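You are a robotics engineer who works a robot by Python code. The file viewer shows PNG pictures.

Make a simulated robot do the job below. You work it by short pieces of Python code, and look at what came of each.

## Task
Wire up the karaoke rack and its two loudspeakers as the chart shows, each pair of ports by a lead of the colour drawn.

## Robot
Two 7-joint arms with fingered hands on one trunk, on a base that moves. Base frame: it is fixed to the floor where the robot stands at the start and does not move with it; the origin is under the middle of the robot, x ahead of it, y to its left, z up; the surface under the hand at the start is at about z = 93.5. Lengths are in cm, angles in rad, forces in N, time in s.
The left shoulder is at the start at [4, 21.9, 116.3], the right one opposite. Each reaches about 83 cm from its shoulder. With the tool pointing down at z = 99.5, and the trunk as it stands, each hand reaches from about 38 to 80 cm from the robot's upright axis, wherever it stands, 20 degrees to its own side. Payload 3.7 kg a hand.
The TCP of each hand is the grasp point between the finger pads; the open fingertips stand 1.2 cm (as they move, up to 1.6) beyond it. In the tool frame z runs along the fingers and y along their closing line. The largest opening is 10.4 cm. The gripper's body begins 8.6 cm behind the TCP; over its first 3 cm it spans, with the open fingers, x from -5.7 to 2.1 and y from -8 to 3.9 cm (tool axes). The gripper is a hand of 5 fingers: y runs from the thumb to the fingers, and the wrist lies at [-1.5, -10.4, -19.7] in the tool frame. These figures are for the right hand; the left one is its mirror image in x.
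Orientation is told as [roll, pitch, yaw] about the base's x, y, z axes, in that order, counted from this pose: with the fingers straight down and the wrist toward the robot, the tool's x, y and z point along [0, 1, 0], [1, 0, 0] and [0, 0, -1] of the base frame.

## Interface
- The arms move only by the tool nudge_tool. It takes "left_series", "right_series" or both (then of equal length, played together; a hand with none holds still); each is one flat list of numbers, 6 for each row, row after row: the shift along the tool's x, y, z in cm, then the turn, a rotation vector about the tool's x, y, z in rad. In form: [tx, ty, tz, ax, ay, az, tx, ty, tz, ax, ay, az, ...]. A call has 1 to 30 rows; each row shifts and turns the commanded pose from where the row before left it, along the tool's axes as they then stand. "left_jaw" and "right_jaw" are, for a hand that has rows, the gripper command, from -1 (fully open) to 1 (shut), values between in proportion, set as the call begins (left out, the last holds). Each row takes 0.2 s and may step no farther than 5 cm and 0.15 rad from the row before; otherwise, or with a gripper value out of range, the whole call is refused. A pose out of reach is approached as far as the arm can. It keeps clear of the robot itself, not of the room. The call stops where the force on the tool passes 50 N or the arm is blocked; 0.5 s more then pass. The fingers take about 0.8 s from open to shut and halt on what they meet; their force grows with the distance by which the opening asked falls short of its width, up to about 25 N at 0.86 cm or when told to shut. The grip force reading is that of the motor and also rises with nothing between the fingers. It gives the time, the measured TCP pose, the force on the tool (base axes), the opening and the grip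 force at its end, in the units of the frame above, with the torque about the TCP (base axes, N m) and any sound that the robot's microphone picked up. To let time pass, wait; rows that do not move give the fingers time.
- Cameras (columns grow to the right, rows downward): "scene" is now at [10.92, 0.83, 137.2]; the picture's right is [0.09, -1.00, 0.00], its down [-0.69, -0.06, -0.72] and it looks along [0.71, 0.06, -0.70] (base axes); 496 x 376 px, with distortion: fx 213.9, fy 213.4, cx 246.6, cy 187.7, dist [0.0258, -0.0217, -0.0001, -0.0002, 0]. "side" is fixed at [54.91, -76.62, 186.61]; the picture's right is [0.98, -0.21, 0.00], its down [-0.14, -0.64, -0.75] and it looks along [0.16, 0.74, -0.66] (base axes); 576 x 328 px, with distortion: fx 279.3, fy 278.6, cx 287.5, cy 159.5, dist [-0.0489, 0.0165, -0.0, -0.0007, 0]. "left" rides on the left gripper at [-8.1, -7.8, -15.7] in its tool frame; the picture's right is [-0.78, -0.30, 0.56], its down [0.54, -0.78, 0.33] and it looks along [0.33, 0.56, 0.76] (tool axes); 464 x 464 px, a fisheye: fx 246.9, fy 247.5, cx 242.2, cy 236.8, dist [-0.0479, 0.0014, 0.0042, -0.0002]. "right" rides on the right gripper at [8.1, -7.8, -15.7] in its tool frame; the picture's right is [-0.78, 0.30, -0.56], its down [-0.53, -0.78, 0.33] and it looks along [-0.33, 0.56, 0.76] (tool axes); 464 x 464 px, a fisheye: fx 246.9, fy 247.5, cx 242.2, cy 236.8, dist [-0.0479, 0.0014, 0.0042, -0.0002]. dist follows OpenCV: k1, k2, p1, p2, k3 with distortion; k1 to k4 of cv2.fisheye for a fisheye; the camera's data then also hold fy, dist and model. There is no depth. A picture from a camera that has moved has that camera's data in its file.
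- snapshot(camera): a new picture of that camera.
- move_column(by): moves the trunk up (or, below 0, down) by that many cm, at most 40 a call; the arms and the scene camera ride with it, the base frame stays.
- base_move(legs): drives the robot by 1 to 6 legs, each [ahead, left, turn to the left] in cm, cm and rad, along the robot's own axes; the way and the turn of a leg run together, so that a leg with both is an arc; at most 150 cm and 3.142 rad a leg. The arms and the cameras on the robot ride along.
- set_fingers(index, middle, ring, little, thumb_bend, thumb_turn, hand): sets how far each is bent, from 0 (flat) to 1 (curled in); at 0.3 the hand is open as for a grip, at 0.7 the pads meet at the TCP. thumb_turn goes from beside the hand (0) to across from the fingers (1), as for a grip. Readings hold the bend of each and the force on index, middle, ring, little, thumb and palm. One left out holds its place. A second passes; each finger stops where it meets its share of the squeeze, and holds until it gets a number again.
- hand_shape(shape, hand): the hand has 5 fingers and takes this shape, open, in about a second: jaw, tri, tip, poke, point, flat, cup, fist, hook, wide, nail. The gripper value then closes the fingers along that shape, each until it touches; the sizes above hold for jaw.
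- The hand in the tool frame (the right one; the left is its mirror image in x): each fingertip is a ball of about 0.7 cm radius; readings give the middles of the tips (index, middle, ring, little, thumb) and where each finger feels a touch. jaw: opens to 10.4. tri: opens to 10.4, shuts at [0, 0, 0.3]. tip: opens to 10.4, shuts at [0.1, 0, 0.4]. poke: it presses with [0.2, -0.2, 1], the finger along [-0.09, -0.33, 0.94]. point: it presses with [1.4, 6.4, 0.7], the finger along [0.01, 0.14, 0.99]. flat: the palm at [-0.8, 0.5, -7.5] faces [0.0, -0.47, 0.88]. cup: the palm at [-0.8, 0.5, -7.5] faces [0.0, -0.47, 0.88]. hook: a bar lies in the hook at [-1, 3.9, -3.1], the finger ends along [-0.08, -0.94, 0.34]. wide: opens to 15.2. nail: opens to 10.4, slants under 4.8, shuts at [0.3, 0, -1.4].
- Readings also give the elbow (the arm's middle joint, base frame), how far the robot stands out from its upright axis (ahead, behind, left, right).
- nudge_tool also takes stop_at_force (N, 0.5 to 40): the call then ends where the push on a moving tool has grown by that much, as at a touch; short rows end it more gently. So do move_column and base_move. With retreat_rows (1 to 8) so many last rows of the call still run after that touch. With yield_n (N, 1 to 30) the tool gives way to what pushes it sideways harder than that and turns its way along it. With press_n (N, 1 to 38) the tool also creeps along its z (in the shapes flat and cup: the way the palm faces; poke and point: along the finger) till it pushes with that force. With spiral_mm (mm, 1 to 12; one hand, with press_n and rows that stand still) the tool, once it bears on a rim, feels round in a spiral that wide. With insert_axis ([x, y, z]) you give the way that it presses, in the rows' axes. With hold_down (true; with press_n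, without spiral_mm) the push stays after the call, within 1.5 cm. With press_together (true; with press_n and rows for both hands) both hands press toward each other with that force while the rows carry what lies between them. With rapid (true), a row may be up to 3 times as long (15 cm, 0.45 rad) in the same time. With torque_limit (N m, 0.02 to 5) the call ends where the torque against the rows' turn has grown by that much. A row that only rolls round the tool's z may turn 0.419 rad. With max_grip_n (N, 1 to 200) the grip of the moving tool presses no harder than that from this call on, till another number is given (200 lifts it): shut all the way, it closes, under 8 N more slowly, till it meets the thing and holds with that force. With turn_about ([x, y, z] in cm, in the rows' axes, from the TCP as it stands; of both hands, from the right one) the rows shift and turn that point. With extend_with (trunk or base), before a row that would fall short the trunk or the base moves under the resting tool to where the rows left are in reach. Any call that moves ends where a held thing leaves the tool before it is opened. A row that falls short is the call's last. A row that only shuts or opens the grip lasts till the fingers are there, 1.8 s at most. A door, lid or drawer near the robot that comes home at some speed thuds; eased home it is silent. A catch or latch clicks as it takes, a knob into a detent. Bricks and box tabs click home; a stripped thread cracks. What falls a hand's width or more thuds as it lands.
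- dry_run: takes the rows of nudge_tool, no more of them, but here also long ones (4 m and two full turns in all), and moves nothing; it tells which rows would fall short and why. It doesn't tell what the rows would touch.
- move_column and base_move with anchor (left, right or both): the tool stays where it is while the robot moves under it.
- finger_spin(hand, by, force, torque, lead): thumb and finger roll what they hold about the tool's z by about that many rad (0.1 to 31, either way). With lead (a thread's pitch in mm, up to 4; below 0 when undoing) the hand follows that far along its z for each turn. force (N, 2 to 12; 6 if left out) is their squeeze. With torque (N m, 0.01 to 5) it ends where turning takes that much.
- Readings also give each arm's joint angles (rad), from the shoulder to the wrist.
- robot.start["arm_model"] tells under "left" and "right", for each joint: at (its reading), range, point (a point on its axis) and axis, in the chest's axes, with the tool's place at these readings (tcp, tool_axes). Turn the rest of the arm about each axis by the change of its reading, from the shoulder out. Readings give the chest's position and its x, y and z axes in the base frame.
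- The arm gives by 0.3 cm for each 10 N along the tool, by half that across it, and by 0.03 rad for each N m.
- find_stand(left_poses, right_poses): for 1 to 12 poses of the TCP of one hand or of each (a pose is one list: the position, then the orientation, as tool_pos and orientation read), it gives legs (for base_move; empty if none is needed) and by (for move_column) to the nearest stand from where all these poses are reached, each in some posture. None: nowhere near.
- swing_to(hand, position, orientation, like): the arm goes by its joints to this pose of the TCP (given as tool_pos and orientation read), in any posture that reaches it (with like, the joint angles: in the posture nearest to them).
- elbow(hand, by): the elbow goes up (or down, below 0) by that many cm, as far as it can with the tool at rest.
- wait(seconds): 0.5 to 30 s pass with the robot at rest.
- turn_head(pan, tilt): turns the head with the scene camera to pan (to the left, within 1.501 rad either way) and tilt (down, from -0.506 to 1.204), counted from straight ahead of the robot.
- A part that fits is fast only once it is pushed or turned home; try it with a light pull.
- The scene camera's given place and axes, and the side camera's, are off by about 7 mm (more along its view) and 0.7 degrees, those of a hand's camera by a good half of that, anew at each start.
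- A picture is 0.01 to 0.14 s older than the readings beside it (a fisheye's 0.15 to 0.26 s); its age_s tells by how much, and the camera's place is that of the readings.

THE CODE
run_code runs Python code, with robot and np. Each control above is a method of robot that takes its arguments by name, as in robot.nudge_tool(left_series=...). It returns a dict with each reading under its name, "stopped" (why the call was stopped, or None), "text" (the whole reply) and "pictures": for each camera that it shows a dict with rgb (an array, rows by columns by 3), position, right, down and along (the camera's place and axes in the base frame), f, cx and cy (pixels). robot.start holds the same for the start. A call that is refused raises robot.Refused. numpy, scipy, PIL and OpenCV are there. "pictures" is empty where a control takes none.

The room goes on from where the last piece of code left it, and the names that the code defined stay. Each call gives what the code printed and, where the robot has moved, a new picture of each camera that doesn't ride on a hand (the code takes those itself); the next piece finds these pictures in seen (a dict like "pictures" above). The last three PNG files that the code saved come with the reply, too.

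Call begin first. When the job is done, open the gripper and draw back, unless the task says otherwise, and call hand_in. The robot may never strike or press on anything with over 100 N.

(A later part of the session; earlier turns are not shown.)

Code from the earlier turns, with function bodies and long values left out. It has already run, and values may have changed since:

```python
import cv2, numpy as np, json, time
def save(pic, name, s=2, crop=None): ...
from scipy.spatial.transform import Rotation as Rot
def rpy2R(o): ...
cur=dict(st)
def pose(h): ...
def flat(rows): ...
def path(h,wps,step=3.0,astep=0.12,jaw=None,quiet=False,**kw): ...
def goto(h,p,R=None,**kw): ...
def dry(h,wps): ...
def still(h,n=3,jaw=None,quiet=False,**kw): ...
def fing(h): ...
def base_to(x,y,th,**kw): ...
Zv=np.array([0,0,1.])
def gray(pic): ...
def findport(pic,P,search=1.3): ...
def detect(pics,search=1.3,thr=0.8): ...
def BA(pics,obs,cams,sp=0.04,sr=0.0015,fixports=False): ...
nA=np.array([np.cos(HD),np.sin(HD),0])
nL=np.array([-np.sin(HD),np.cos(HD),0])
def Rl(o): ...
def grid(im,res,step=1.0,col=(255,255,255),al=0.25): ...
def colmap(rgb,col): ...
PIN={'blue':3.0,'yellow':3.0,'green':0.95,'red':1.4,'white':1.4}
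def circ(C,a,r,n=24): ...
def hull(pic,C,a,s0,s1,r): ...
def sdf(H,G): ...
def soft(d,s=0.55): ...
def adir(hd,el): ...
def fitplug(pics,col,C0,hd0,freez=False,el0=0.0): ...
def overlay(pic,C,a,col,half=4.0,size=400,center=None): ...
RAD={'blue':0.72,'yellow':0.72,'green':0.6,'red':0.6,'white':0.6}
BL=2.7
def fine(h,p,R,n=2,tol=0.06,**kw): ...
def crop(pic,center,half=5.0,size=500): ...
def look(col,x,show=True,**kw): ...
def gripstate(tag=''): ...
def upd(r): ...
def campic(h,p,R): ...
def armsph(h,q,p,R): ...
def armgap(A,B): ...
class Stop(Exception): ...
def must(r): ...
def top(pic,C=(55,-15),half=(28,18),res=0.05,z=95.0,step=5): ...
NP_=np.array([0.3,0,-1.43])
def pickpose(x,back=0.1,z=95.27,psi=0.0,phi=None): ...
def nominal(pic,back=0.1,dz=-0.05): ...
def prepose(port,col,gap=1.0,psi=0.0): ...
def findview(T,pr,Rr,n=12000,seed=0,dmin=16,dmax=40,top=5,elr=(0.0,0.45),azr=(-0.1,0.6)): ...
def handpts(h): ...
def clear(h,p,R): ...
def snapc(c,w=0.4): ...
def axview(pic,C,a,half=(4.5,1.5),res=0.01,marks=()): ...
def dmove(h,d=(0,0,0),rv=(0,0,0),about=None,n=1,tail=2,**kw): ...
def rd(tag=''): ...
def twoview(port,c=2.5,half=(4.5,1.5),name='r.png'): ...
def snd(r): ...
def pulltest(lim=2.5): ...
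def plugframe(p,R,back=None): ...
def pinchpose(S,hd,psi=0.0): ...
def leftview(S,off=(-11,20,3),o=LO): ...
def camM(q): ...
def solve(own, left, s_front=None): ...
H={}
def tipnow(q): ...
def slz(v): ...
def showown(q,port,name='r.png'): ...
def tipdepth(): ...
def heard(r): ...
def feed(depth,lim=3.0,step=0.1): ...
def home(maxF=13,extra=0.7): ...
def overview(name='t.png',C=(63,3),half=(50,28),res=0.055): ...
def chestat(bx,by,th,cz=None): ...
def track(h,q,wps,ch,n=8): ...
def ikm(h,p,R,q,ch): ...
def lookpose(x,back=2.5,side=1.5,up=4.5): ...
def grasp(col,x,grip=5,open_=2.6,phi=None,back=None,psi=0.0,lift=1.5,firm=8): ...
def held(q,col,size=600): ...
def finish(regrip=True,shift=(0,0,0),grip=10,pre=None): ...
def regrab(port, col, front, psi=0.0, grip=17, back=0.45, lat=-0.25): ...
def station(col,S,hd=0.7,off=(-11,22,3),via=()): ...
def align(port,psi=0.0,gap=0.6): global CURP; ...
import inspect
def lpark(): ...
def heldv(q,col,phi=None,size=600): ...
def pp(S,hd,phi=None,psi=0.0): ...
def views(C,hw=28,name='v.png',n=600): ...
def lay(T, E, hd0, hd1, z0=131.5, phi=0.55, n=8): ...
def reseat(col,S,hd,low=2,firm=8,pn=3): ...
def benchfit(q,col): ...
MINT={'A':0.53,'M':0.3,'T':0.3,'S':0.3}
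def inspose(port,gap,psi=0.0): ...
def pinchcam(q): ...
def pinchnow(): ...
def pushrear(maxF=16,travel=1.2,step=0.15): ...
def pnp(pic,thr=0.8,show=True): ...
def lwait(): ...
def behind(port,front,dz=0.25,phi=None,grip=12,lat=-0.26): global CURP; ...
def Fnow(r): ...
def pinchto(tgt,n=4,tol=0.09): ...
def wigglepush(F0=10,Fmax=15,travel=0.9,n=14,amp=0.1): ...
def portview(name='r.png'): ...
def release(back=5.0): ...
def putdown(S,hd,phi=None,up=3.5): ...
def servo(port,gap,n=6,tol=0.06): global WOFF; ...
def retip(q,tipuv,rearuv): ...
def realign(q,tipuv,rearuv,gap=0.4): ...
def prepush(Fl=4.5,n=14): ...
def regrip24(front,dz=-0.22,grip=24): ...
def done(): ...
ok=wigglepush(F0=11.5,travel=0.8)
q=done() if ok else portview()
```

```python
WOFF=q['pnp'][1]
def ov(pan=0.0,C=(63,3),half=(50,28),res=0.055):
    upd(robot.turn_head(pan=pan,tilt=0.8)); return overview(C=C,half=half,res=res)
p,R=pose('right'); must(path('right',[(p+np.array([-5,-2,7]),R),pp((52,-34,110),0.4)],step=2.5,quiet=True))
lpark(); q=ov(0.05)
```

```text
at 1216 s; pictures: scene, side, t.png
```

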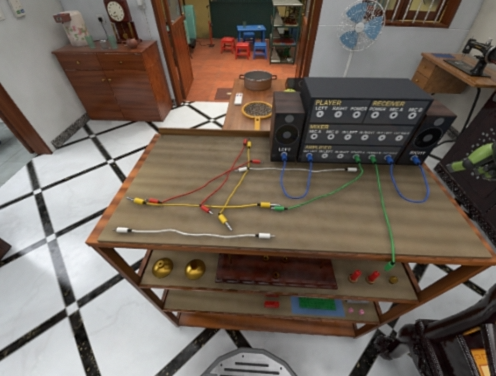

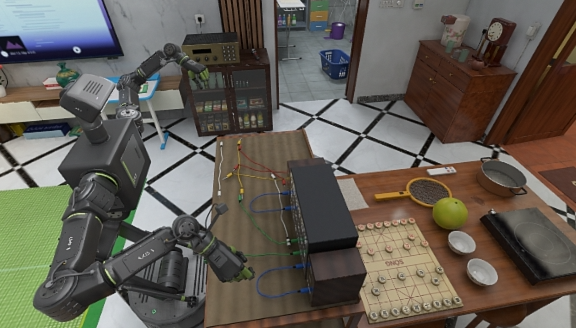

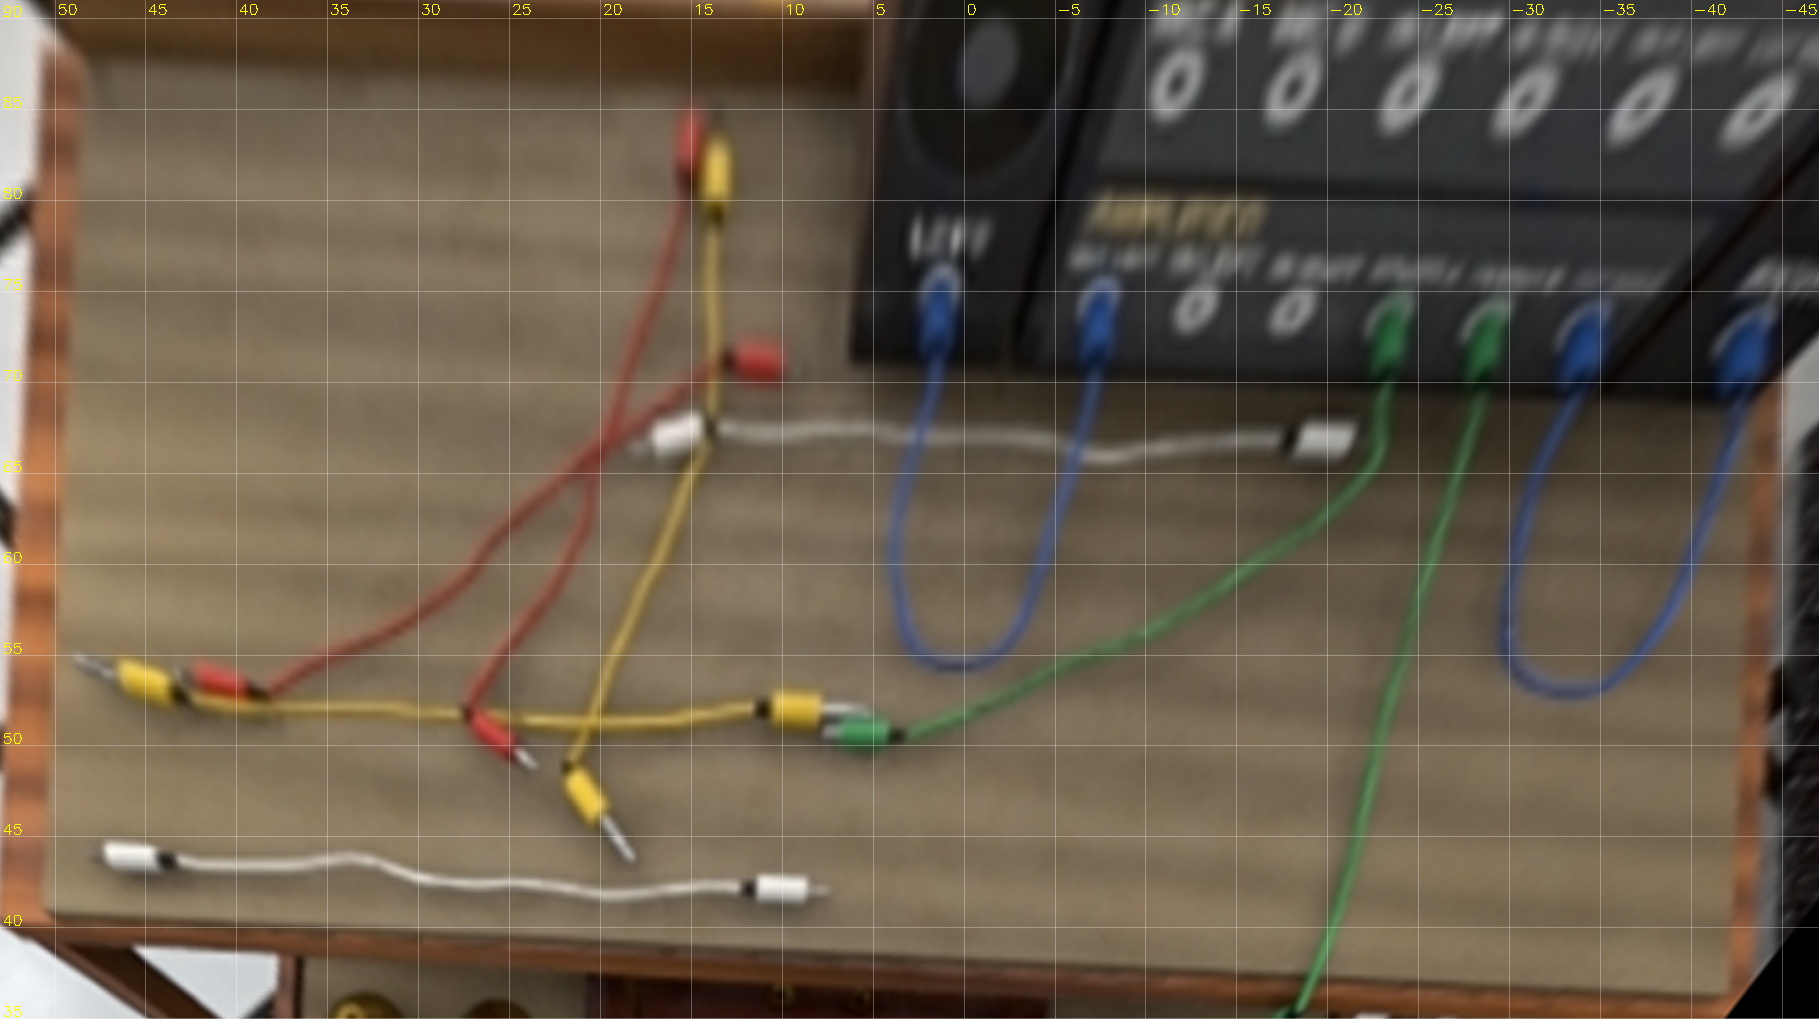

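```python
must(path('right',[pp((50,-15,110),0.9),pp((46,20,106),1.57)],step=3,quiet=True))
base_to(3.7,32,-0.054); print(cur['robot x, y, heading']); WOFF=np.array([-0.3,0.])
x=look('white',np.array([44,46,95.13,1.5,0]))
```

```text
base [4.07, 32.61, -0.06] None [47.8, 31.9, 62.1, 38.0]
[4.07, 32.61, -0.06]
plug [44.38 45.65 95.13  1.5  -0.  ] 0.209
at 1225 s; pictures: scene, side, look.png
```

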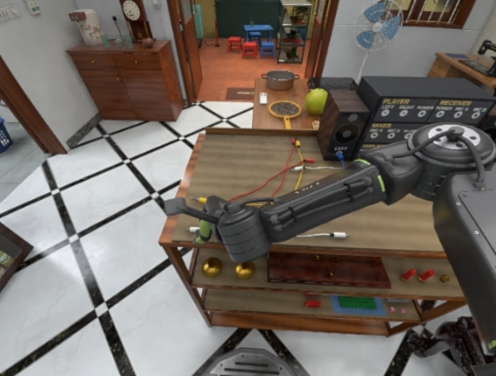

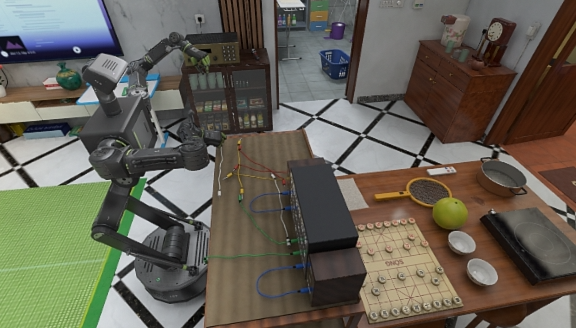

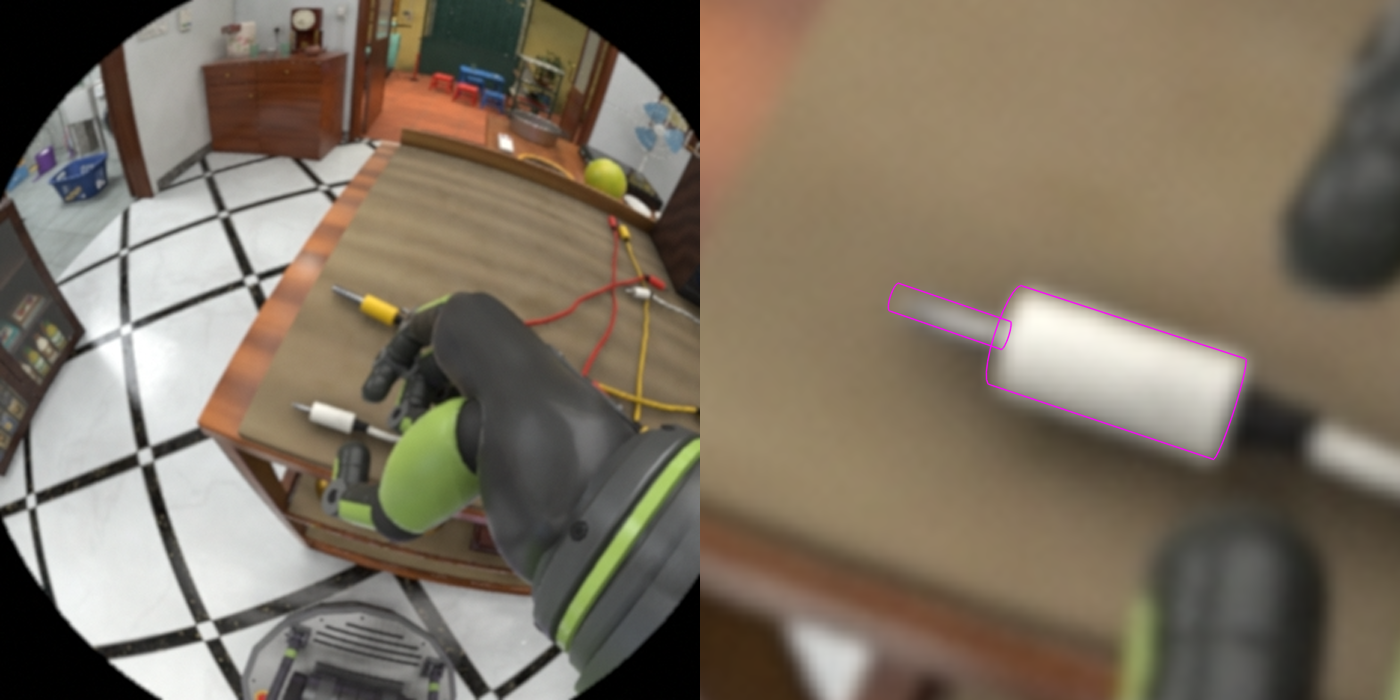

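```python
a1,a2=grasp('white',x,open_=2.3,back=0.55)
save(np.hstack([heldv(a1,'white'),heldv(a2,'white')]),'r.png',0.7)
```

```text
down [0.1  0.21 0.13] None
press w 2.39 g 0.0 ff [1.5, 0.3, 0.1, 0.0, 0.8] idx [ 0.19  1.86 -1.36] th [ 0.33 -1.94 -1.52] touch [[-0.35, 2.17, -0.74], [-1.32, 0.07, -2.47], [-0.15, -2.17, -0.68]] z 93.71 F [-0.16, -0.04, 1.16]
shut w 0.55 g 5.2 ff [6.5, 0.0, 0.0, 0.0, 7.0] idx [ 0.43  0.8  -1.29] th [ 0.32 -1.41 -1.47] touch [[0.25, 0.45, -1.24], [0.3, -0.87, -1.45]] z 93.71 F [-0.3, -0.16, 2.28]
firm w 0.47 g 7.8 ff [11.5, 0.0, 0.0, 0.1, 10.0] idx [ 0.43  0.8  -1.29] th [ 0.31 -1.29 -1.49] touch [[0.32, 0.4, -1.12], [0.41, -0.79, -1.36]] z 93.72 F [-0.79, 0.68, 2.51]
lifted w 0.61 g 3.2 ff [3.9, 0.0, 0.0, 0.0, 4.0] idx [ 0.43  0.8  -1.29] th [ 0.27 -1.46 -1.44] touch [[0.31, 0.24, -1.34], [0.24, -0.87, -1.22]] z 95.2 F [-0.04, 0.2, 0.06]
at 1235 s; pictures: scene, side, r.png
```

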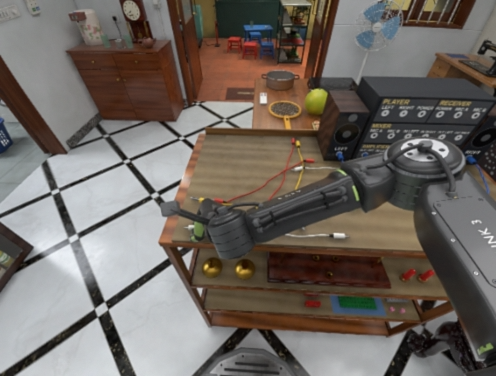

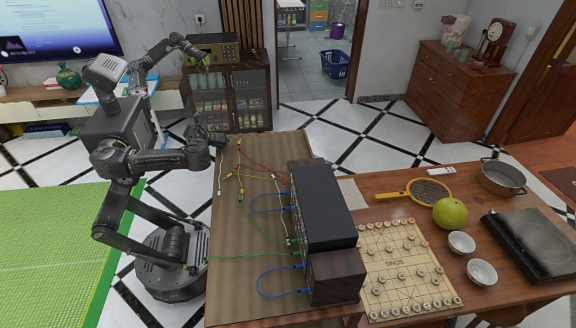

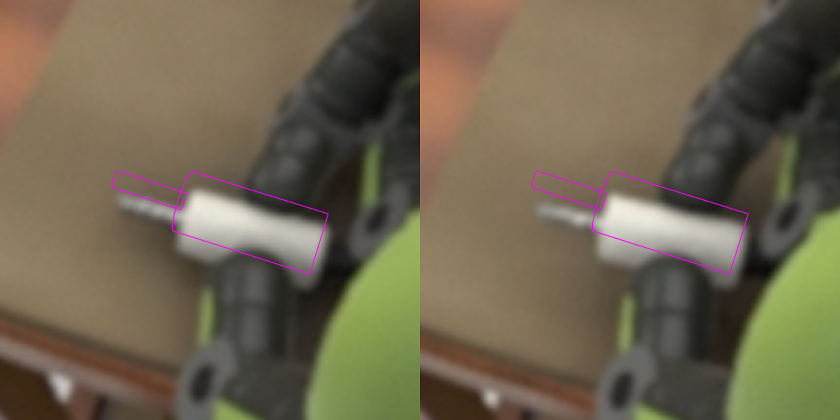

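```python
for g in (7,10):
    still('right',4,jaw=1,max_grip_n=g,quiet=True); gripstate(str(g))
r=dmove('right',d=0.3*Zv,n=1,tail=3); gripstate('moved')
```

```text
7 w 0.61 g 3.5 ff [3.8, 0.1, 0.0, 0.1, 3.8] idx [ 0.43  0.8  -1.29] th [ 0.27 -1.46 -1.44] touch [[0.29, 0.35, -1.3], [0.14, -0.89, -1.31]] z 95.19 F [-0.03, 0.12, -0.07]
10 w 0.53 g 4.6 ff [4.7, 0.0, 0.0, 0.0, 4.7] idx [ 0.43  0.8  -1.29] th [ 0.15 -1.51 -1.48] touch [[0.37, 0.32, -1.18], [0.16, -0.78, -1.3]] z 95.19 F [0.2, -0.18, -0.3]
moved w 0.53 g 4.8 ff [4.8, 0.1, 0.1, 0.1, 4.7] idx [ 0.43  0.8  -1.29] th [ 0.15 -1.51 -1.48] touch [[0.34, 0.35, -1.18], [0.24, -0.8, -1.34]] z 95.61 F [-0.34, -0.1, -0.08]
at 1238 s; pictures: scene, side
```

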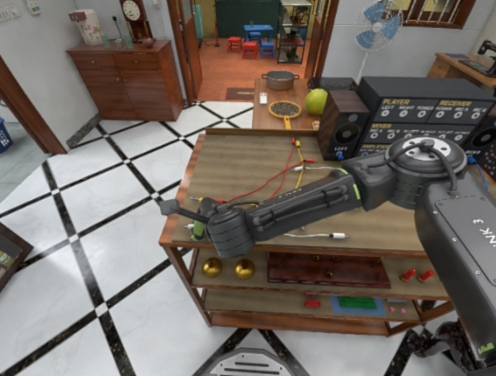

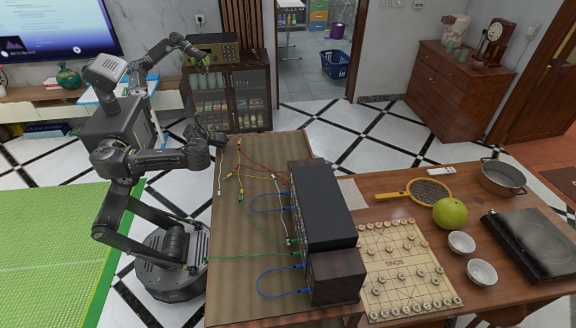

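```python
still('right',4,jaw=1,max_grip_n=14,quiet=True); gripstate('14')
wps=[]
for k in range(1,7):
    a=k/6*1.35; wps.append(pp((44.4+4*k/6,13+32.3*np.cos(a),97+32*np.sin(a)),1.5-0.3*k/6))
r=dry('right',wps)
r=path('right',wps,step=1.2,astep=0.08,quiet=True); print(r['stopped']); still('right',2,quiet=True); gripstate()
upd(robot.turn_head(pan=-0.3,tilt=0.75)); _=views((47,15,108))
```

```text
14 w 0.44 g 6.4 ff [6.5, 0.0, 0.1, 0.0, 6.5] idx [ 0.43  0.8  -1.29] th [ 0.38 -1.38 -1.49] touch [[0.43, 0.31, -1.24], [0.28, -0.85, -1.32]] z 95.6 F [0.07, 0.05, -0.26]
every row is in reach
right fingertips at the last pose, as now bent (base frame): [[49.3, 19.8, 128.2], [47.0, 16.9, 131.4], [46.3, 15.4, 131.1], [45.7, 14.2, 130.9], [47.2, 20.4, 128.3]]
None
 w 0.45 g 7.1 ff [6.5, 0.1, 0.0, 0.0, 6.0] idx [ 0.43  0.8  -1.29] th [ 0.18 -1.36 -1.47] touch [[0.34, 0.25, -1.18], [0.32, -0.75, -1.19]] z 126.91 F [0.14, 0.45, -0.13]
at 1250 s; pictures: scene, side, v.png
```

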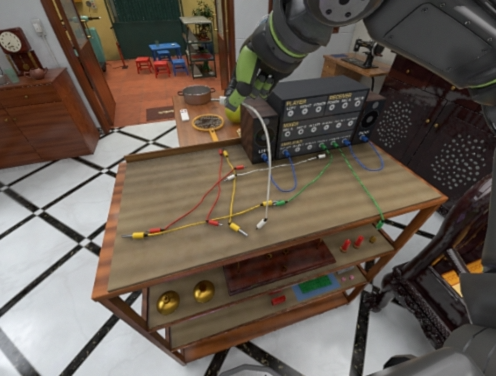

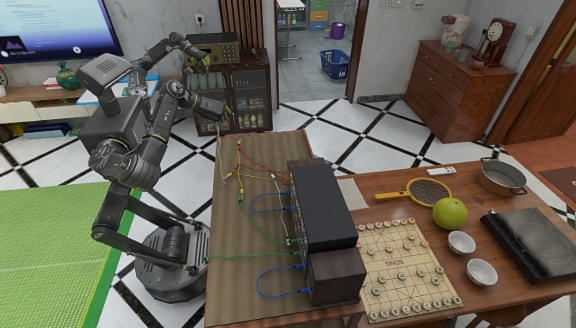

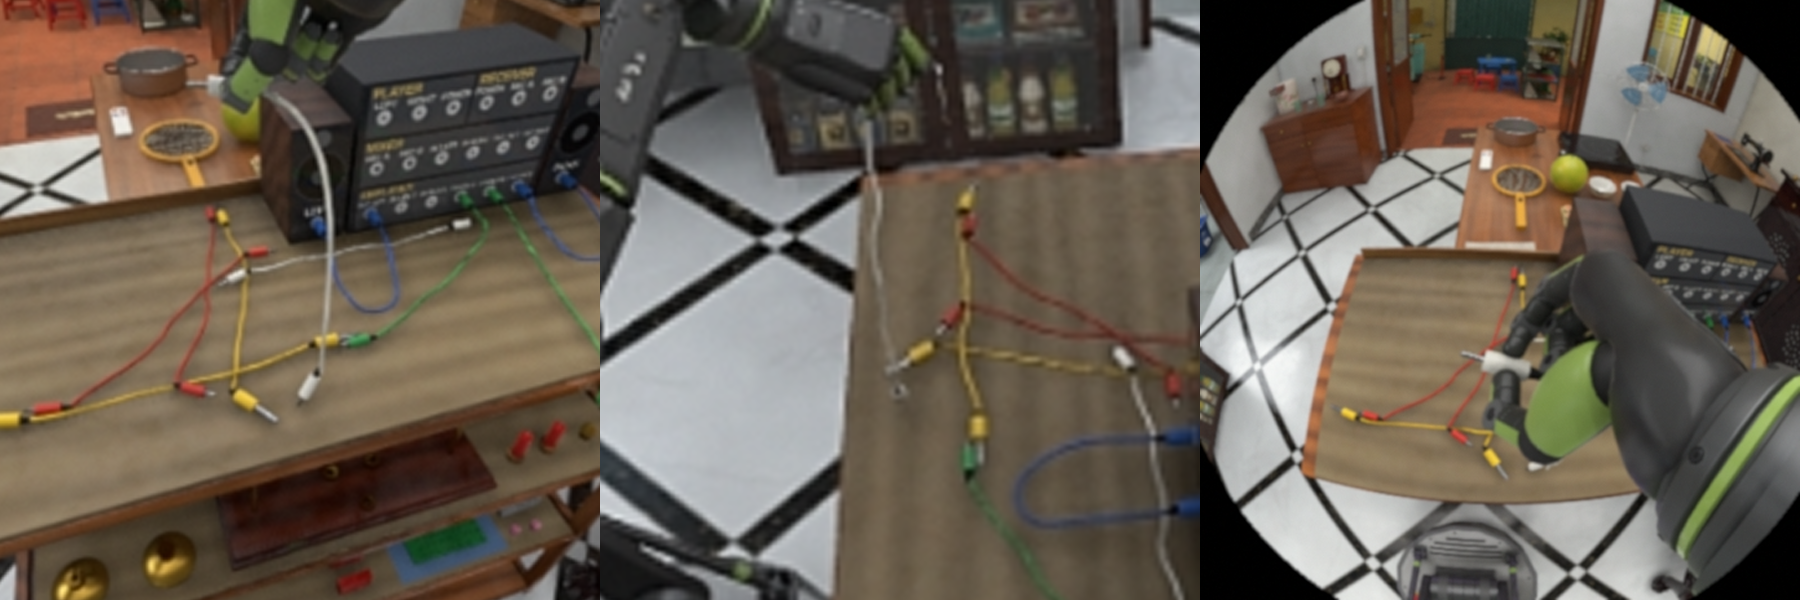

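```python
must(path('right',[pp((51,18,128.5),0.6)],step=1.0,astep=0.07,quiet=True))
base_to(3.7,21,-0.054); base_to(3.7,10,-0.054,anchor='right'); print(cur['robot x, y, heading'],pose('right')[0]); gripstate()
p,R=pose('right'); S0_=p+R@NP_
w=lay(S0_[:2],(59,-23,105),0.6,0.0,z0=S0_[2]); r=dry('right',w)
must(path('right',w,step=1.0,astep=0.08,quiet=True)); still('right',2,quiet=True); gripstate()
upd(robot.turn_head(pan=-0.15,tilt=0.8)); _=views((52,-8,99))
```

```text
base [3.54, 20.48, -0.062] None [51.1, 31.7, 61.9, 43.8]
base [3.4, 9.8, -0.054] None [50.3, 31.8, 62.0, 33.8]
[3.4, 9.8, -0.054] [ 51.02   6.76 127.01]
 w 0.4 g 6.6 ff [7.3, 0.0, 0.0, 0.1, 6.7] idx [ 0.43  0.8  -1.29] th [ 0.26 -1.39 -1.48] touch [[0.32, 0.34, -1.2], [0.47, -0.9, -1.19]] z 127.01 F [0.14, 0.45, -0.13]
every row is in reach
right fingertips at the last pose, as now bent (base frame): [[59.2, -23.9, 105.0], [55.7, -22.8, 108.2], [54.0, -22.7, 107.9], [52.7, -22.6, 107.7], [59.0, -21.8, 105.1]]
 w 0.46 g 6.4 ff [7.7, 0.0, 0.0, 0.1, 7.1] idx [ 0.43  0.8  -1.29] th [ 0.26 -1.39 -1.48] touch [[0.25, 0.34, -1.13], [0.42, -0.76, -1.2]] z 103.6 F [-0.37, -0.2, -0.49]
at 1271 s; pictures: scene, side, v.png
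```

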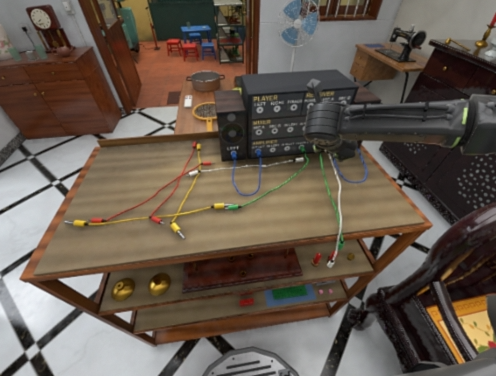

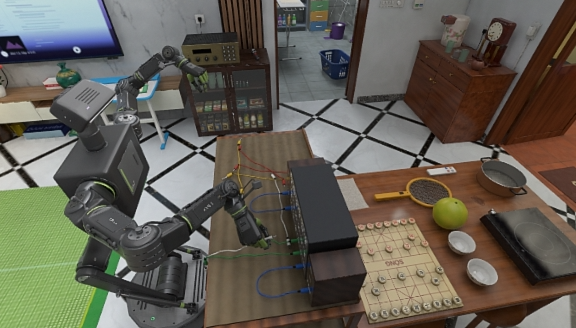

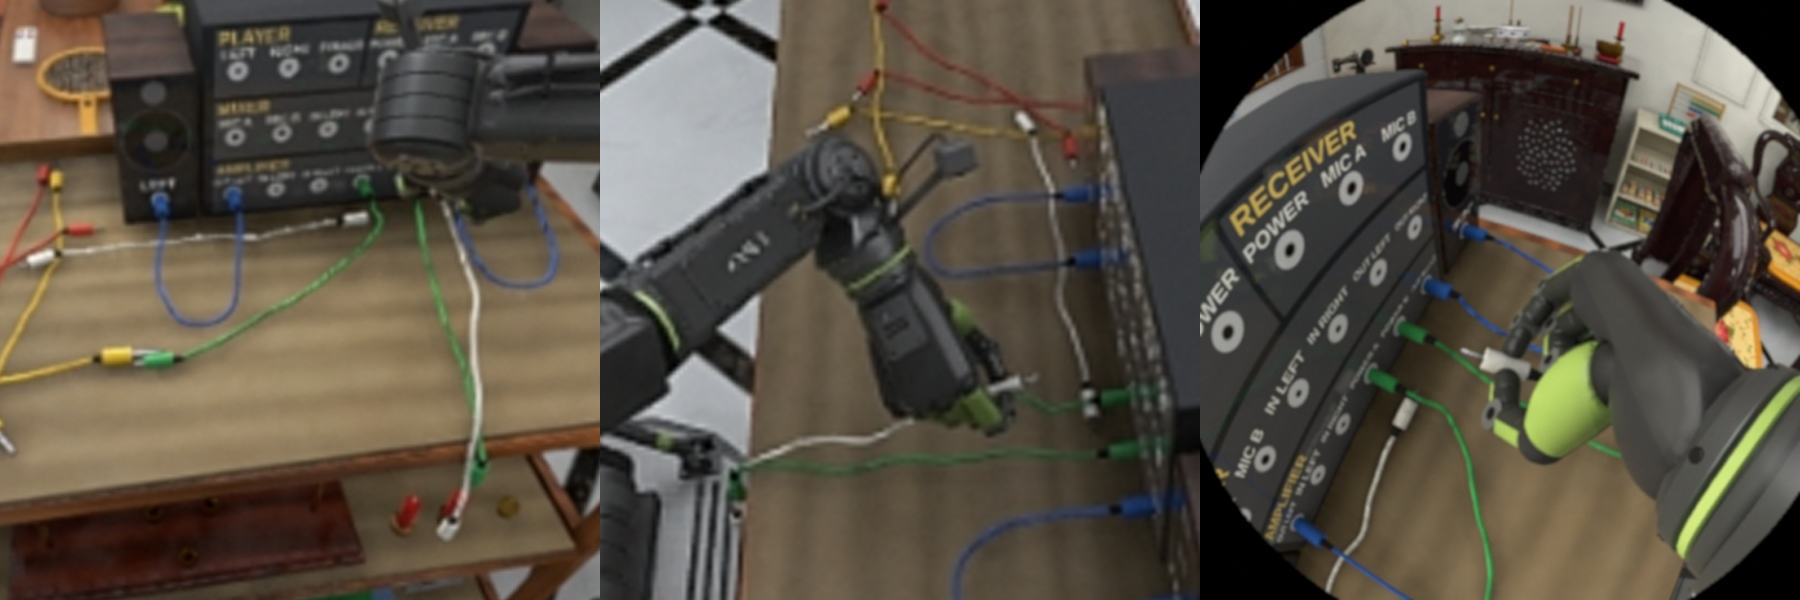

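```python
def layplan(T,E,hd0=-0.2,hd1=-0.3,zt=126.3,top=131.5):
    return [pp((T[0],T[1],top),hd0),pp((T[0],T[1],zt+0.7),hd0)]+lay(T,E,hd0,hd1,z0=zt)
w0=[pp((57,-20,118),-0.1),pp((51,-12,131),-0.1)]
w=layplan((50,6),(59,-24,104.5))
r=dry('right',w0+w)
if 'every row' in r['text']:
    r=path('right',w0,step=1.0,astep=0.08,quiet=True,stop_at_force=3); must(r)
    must(path('right',w[:1],step=1.0,astep=0.08,quiet=True)); upd(robot.wait(seconds=1.0))
    must(path('right',w[1:],step=1.0,astep=0.08,quiet=True)); still('right',2,quiet=True); gripstate()
    _=views((52,-8,99))
```

```text
every row is in reach
right fingertips at the last pose, as now bent (base frame): [[59.0, -24.7, 104.5], [55.9, -22.6, 107.7], [54.4, -22.0, 107.4], [53.2, -21.6, 107.2], [59.4, -22.7, 104.6]]
 w 0.45 g 6.8 ff [6.9, 0.0, 0.0, 0.0, 6.7] idx [ 0.48  0.74 -1.24] th [ 0.29 -1.21 -1.54] touch [[0.38, 0.34, -1.19], [0.35, -0.81, -1.17]] z 103.35 F [-0.06, 0.02, -0.38]
at 1302 s; pictures: scene, side, v.png
```

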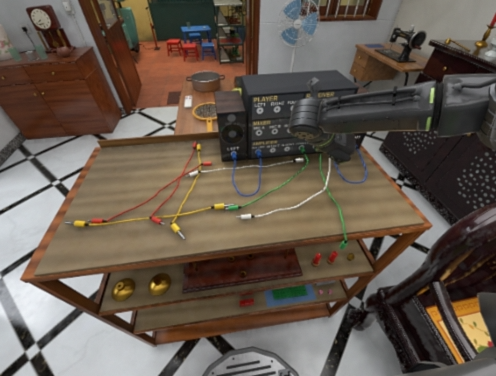

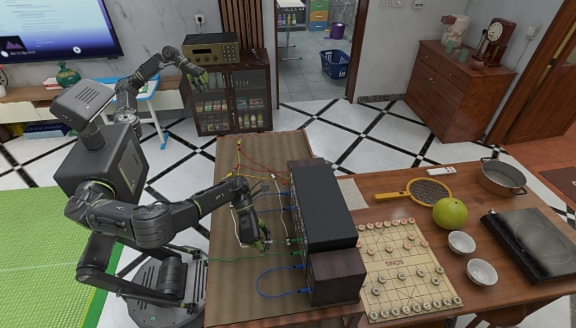

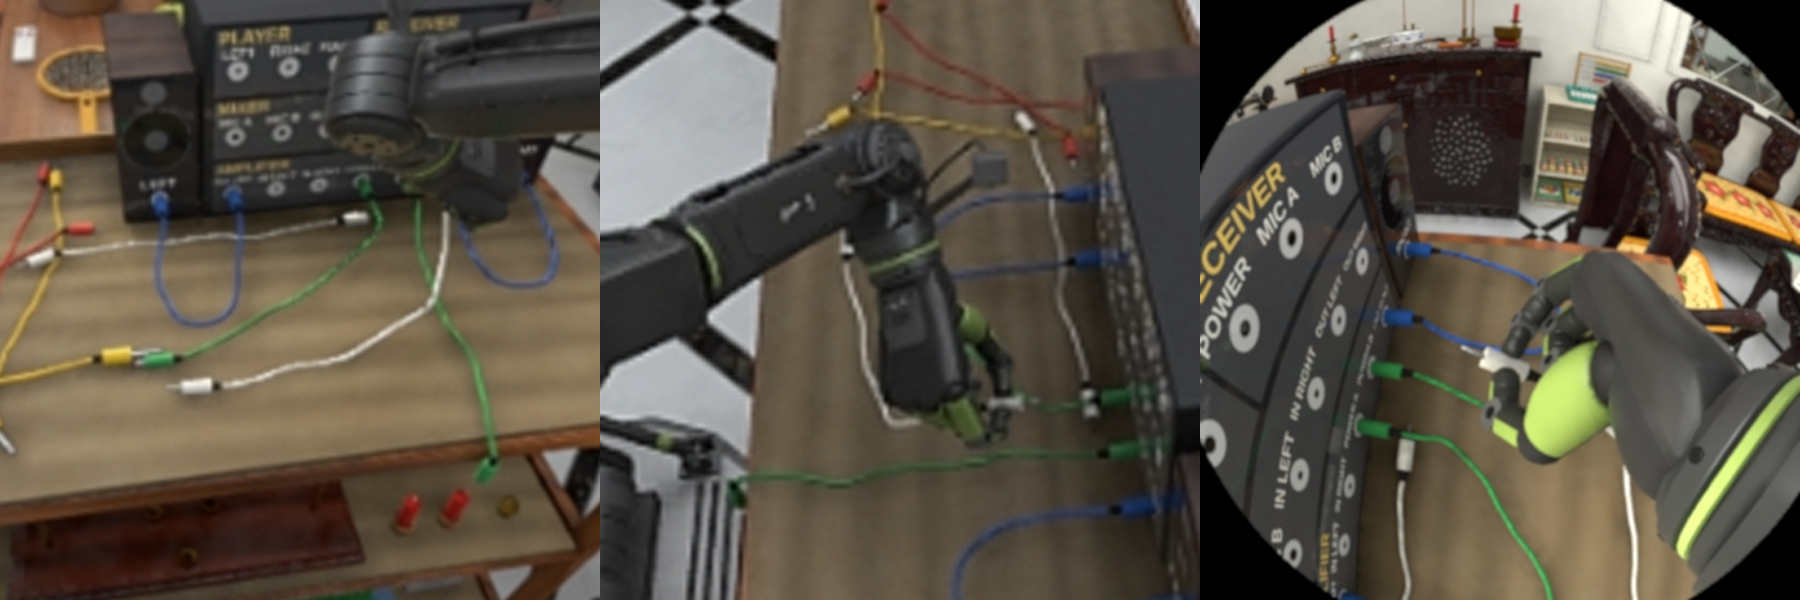

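```python
def lready():
    bx,by,_=cur['robot x, y, heading']; must(goto('left',(50,by+20,118),rpy2R((0.2,-0.6,-1.3)),step=4,quiet=True))
lready(); station('white',(60,-24.5,104.5),hd=0.55)
```

```text
dist 25.5 M [[0.9, -0.44], [-0.13, 0.99]]
station w 0.43 g 6.2 ff [6.0, 0.1, 0.0, 0.0, 5.8] idx [ 0.4   0.82 -1.29] th [ 0.29 -1.21 -1.54] touch [[0.15, 0.28, -0.96], [0.22, -0.77, -1.26]] z 103.01 F [-0.38, 0.3, -0.44]
at 1316 s; pictures: scene, side, insp.png
```

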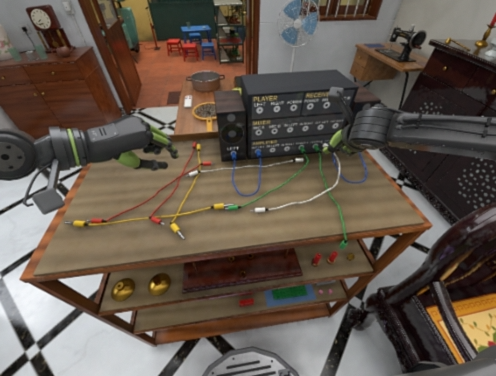

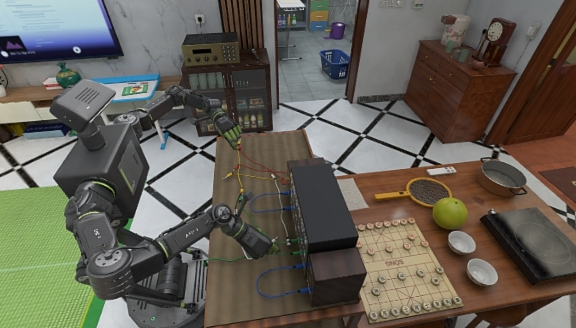

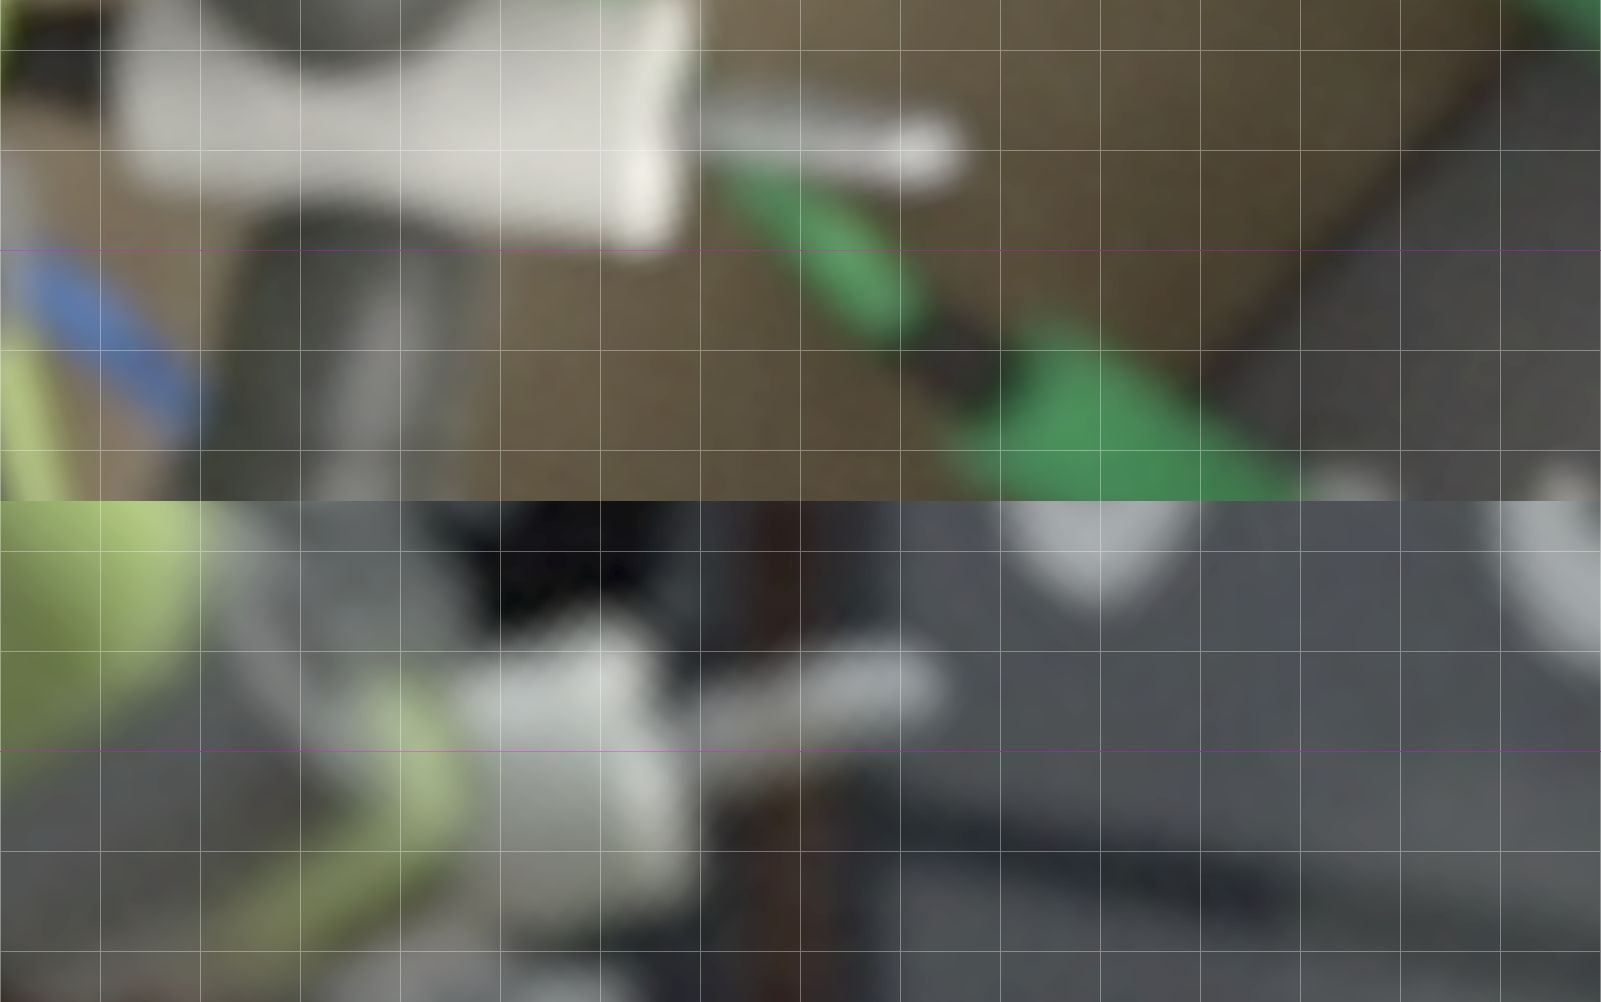

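```python
solve([(392,92),(955,155)],[(392,823),(935,680)])
def station(col,S,hd=0.55,off=(-11,22,3),via=(),phi=None,grip=None):
    S=np.array(S,float)
    must(path('right',list(via)+[pp(S,hd,phi)],step=1.2,astep=0.08,quiet=True))
    if grip: still('right',4,jaw=1,max_grip_n=grip,quiet=True)
    lp,lR=leftview(S,off); c=clear('left',lp,lR)
    r=robot.dry_run(left_series=flat([list(pose('left')[1].T@(lp-pose('left')[0]))+list(Rot.from_matrix(pose('left')[1].T@lR).as_rotvec())]))
    if 'every row' not in r['text']: print(r['text'][:200])
    if c[0]<0.3: print('left clear',c); raise Stop('left clearance')
    must(path('left',[(lp+[-4,10,7],lR),(lp,lR)],step=3,quiet=True))
    inspect(col); gripstate('station')
    bx,by,_=cur['robot x, y, heading']
    must(path('left',[(lp+[-3,8,7],lR),((52,max(by+8,S[1]+38),max(115,S[2]+11)),rpy2R((0.2,-0.6,-1.3)))],step=3,quiet=True))
print(clear('left',*leftview((60,-24.5,104.5),(-11,22,3))))
station('white',(60,-24.5,104.5),hd=0.55,phi=0.3,grip=18)
```

```text
in hand: centre [-0.55  0.74 -0.27] dir [0.967, -0.009, 0.256] tip [2.11 0.72 0.44]
(3.1, 6.3)
dist 24.9 M [[0.9, -0.44], [-0.13, 0.99]]
station w 0.38 g 8.7 ff [8.0, 0.0, 0.1, 0.0, 7.5] idx [ 0.41  0.75 -1.29] th [ 0.29 -1.21 -1.54] touch [[0.37, 0.26, -0.88], [0.34, -0.81, -1.11]] z 102.94 F [-0.2, -0.13, 0.05]
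at 1325 s; pictures: scene, side, insp.png
```

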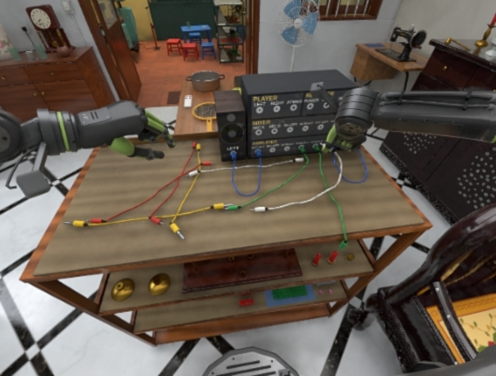

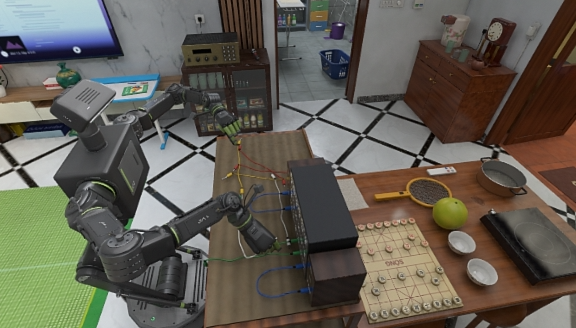

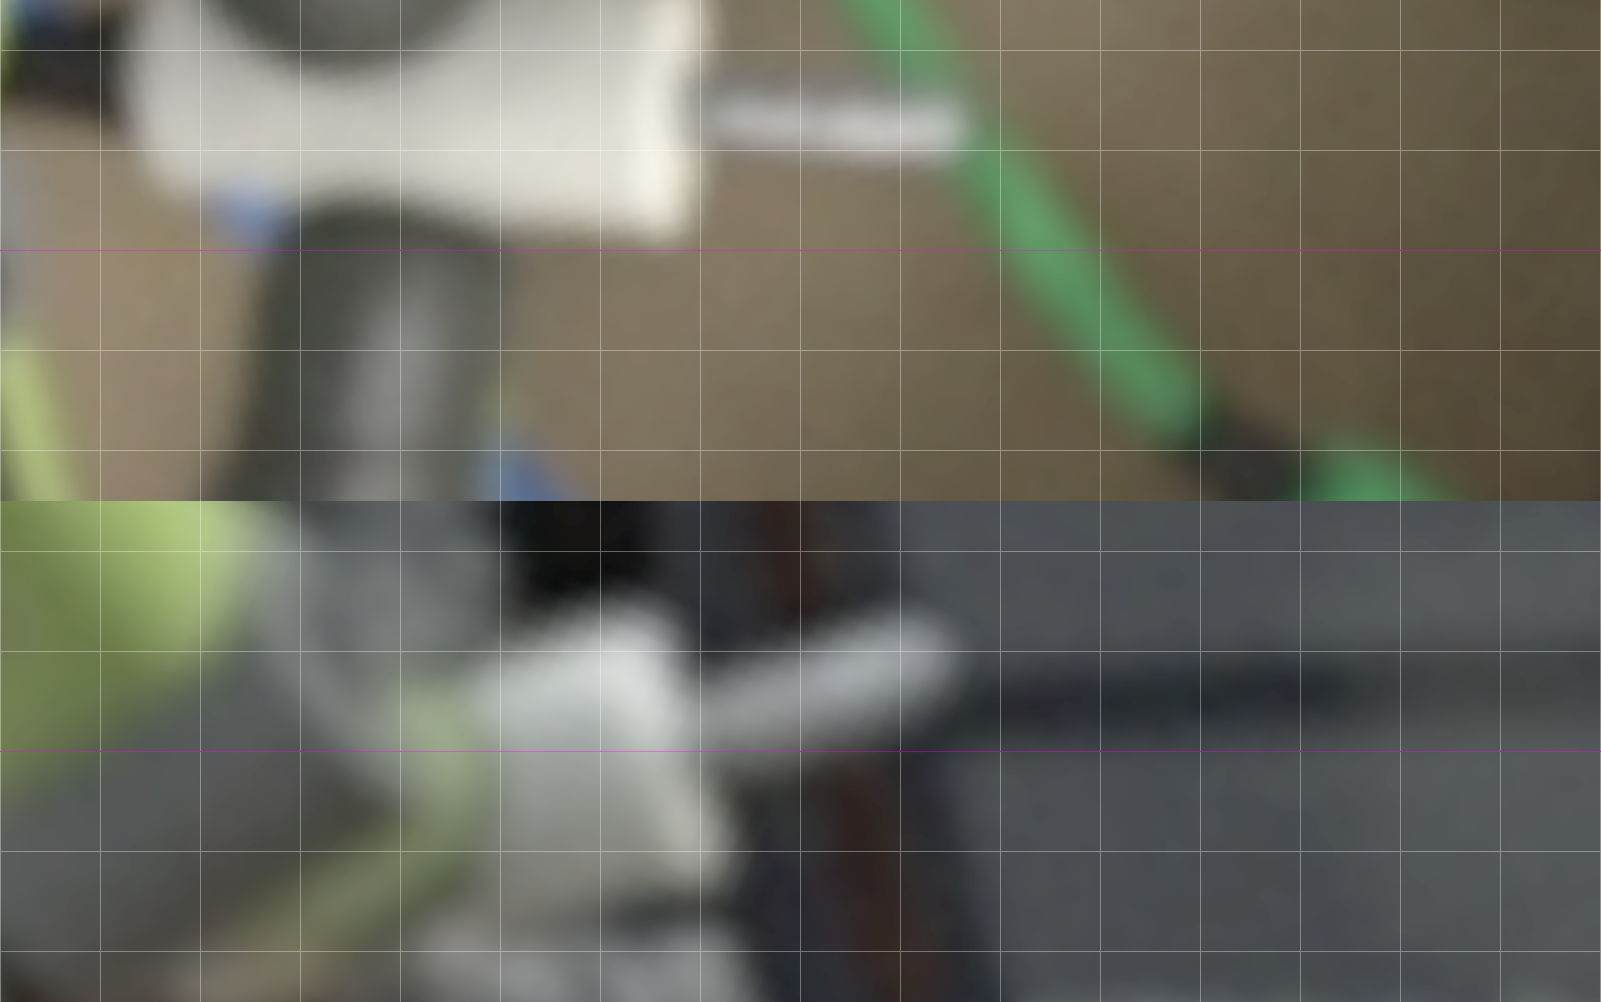

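```python
solve([(408,88),(955,126)],[(405,831),(945,650)])
MINT.update(M=0.17,T=0.17)
q,e=align('M5',gap=0.45)
```

```text
in hand: centre [-0.47  0.75 -0.3 ] dir [0.942, 0.07, 0.328] tip [2.13 0.95 0.6 ]
clear (0.2, 10.1)
no ports
 tip [-0.72 -0.39 -0.13] by readings [-0.97  0.04 -0.05] dir [0.005, -0.0] 0
no ports
 tip [-0.43 -0.11  0.03] by readings [-0.73  0.5   0.04] dir [0.005, 0.001] 0
no ports
 tip [-0.39  0.06 -0.1 ] by readings [-0.86  0.67  0.21] dir [0.004, 0.001] 0
no ports
 tip [-0.57  0.05  0.06] by readings [-0.82  0.38  0.03] dir [0.003, 0.001] 0
no ports
 tip [-0.48  0.02 -0.01] by readings [-0.71  0.38  0.11] dir [0.004, 0.001] 0
 w 0.37 g 8.4 ff [8.3, 0.0, 0.1, 0.0, 8.1] idx [ 0.41  0.75 -1.29] th [ 0.29 -1.21 -1.54] touch [[0.54, 0.27, -0.91], [0.39, -0.85, -1.21]] z 104.04 F [-0.08, -0.04, 0.08]
at 1334 s; pictures: scene, side, al.png
```

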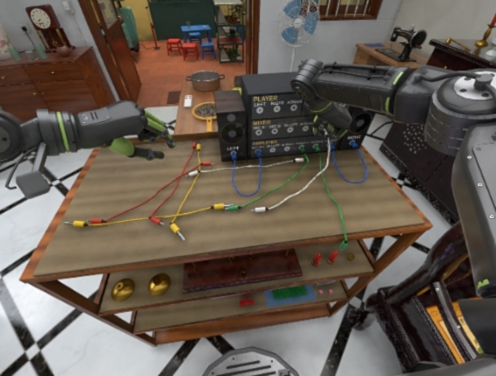

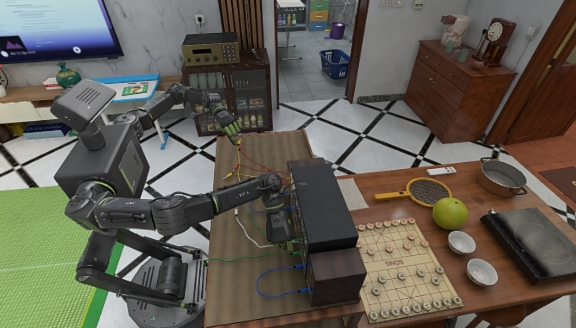

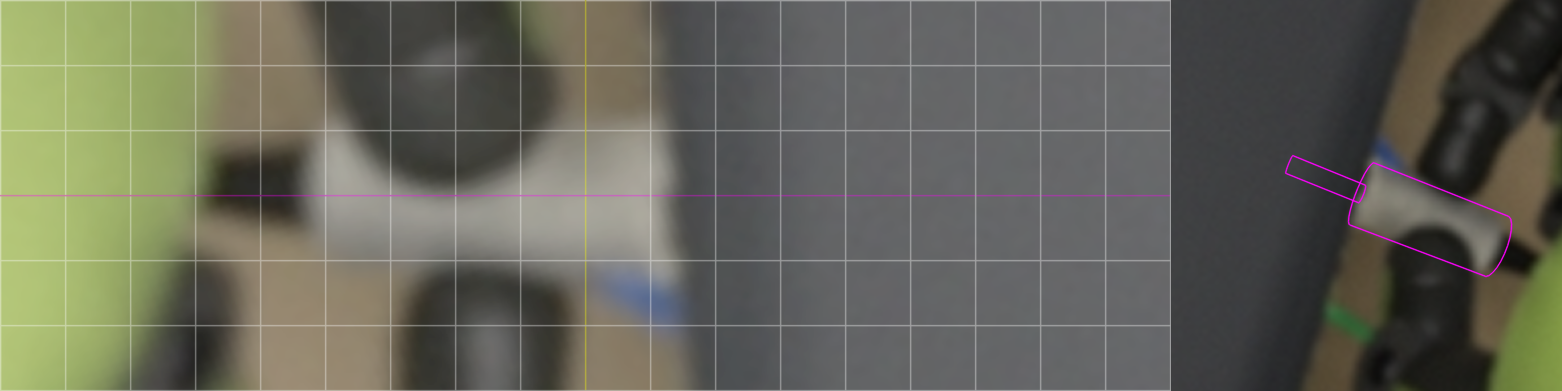

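```python
MINT.update(M=0.5,T=0.5)
p,R=pose('right'); must(goto('right',p-nA*5,R,step=1.2,quiet=True))
must(path('right',[pp((55,-30,102),-0.3,0.35),pp((47,-31.5,98),-0.4,0.35)],step=1.0,astep=0.07,quiet=True))
_=views((48,-15,96))
```

```text
at 1340 s; pictures: scene, side, v.png
```

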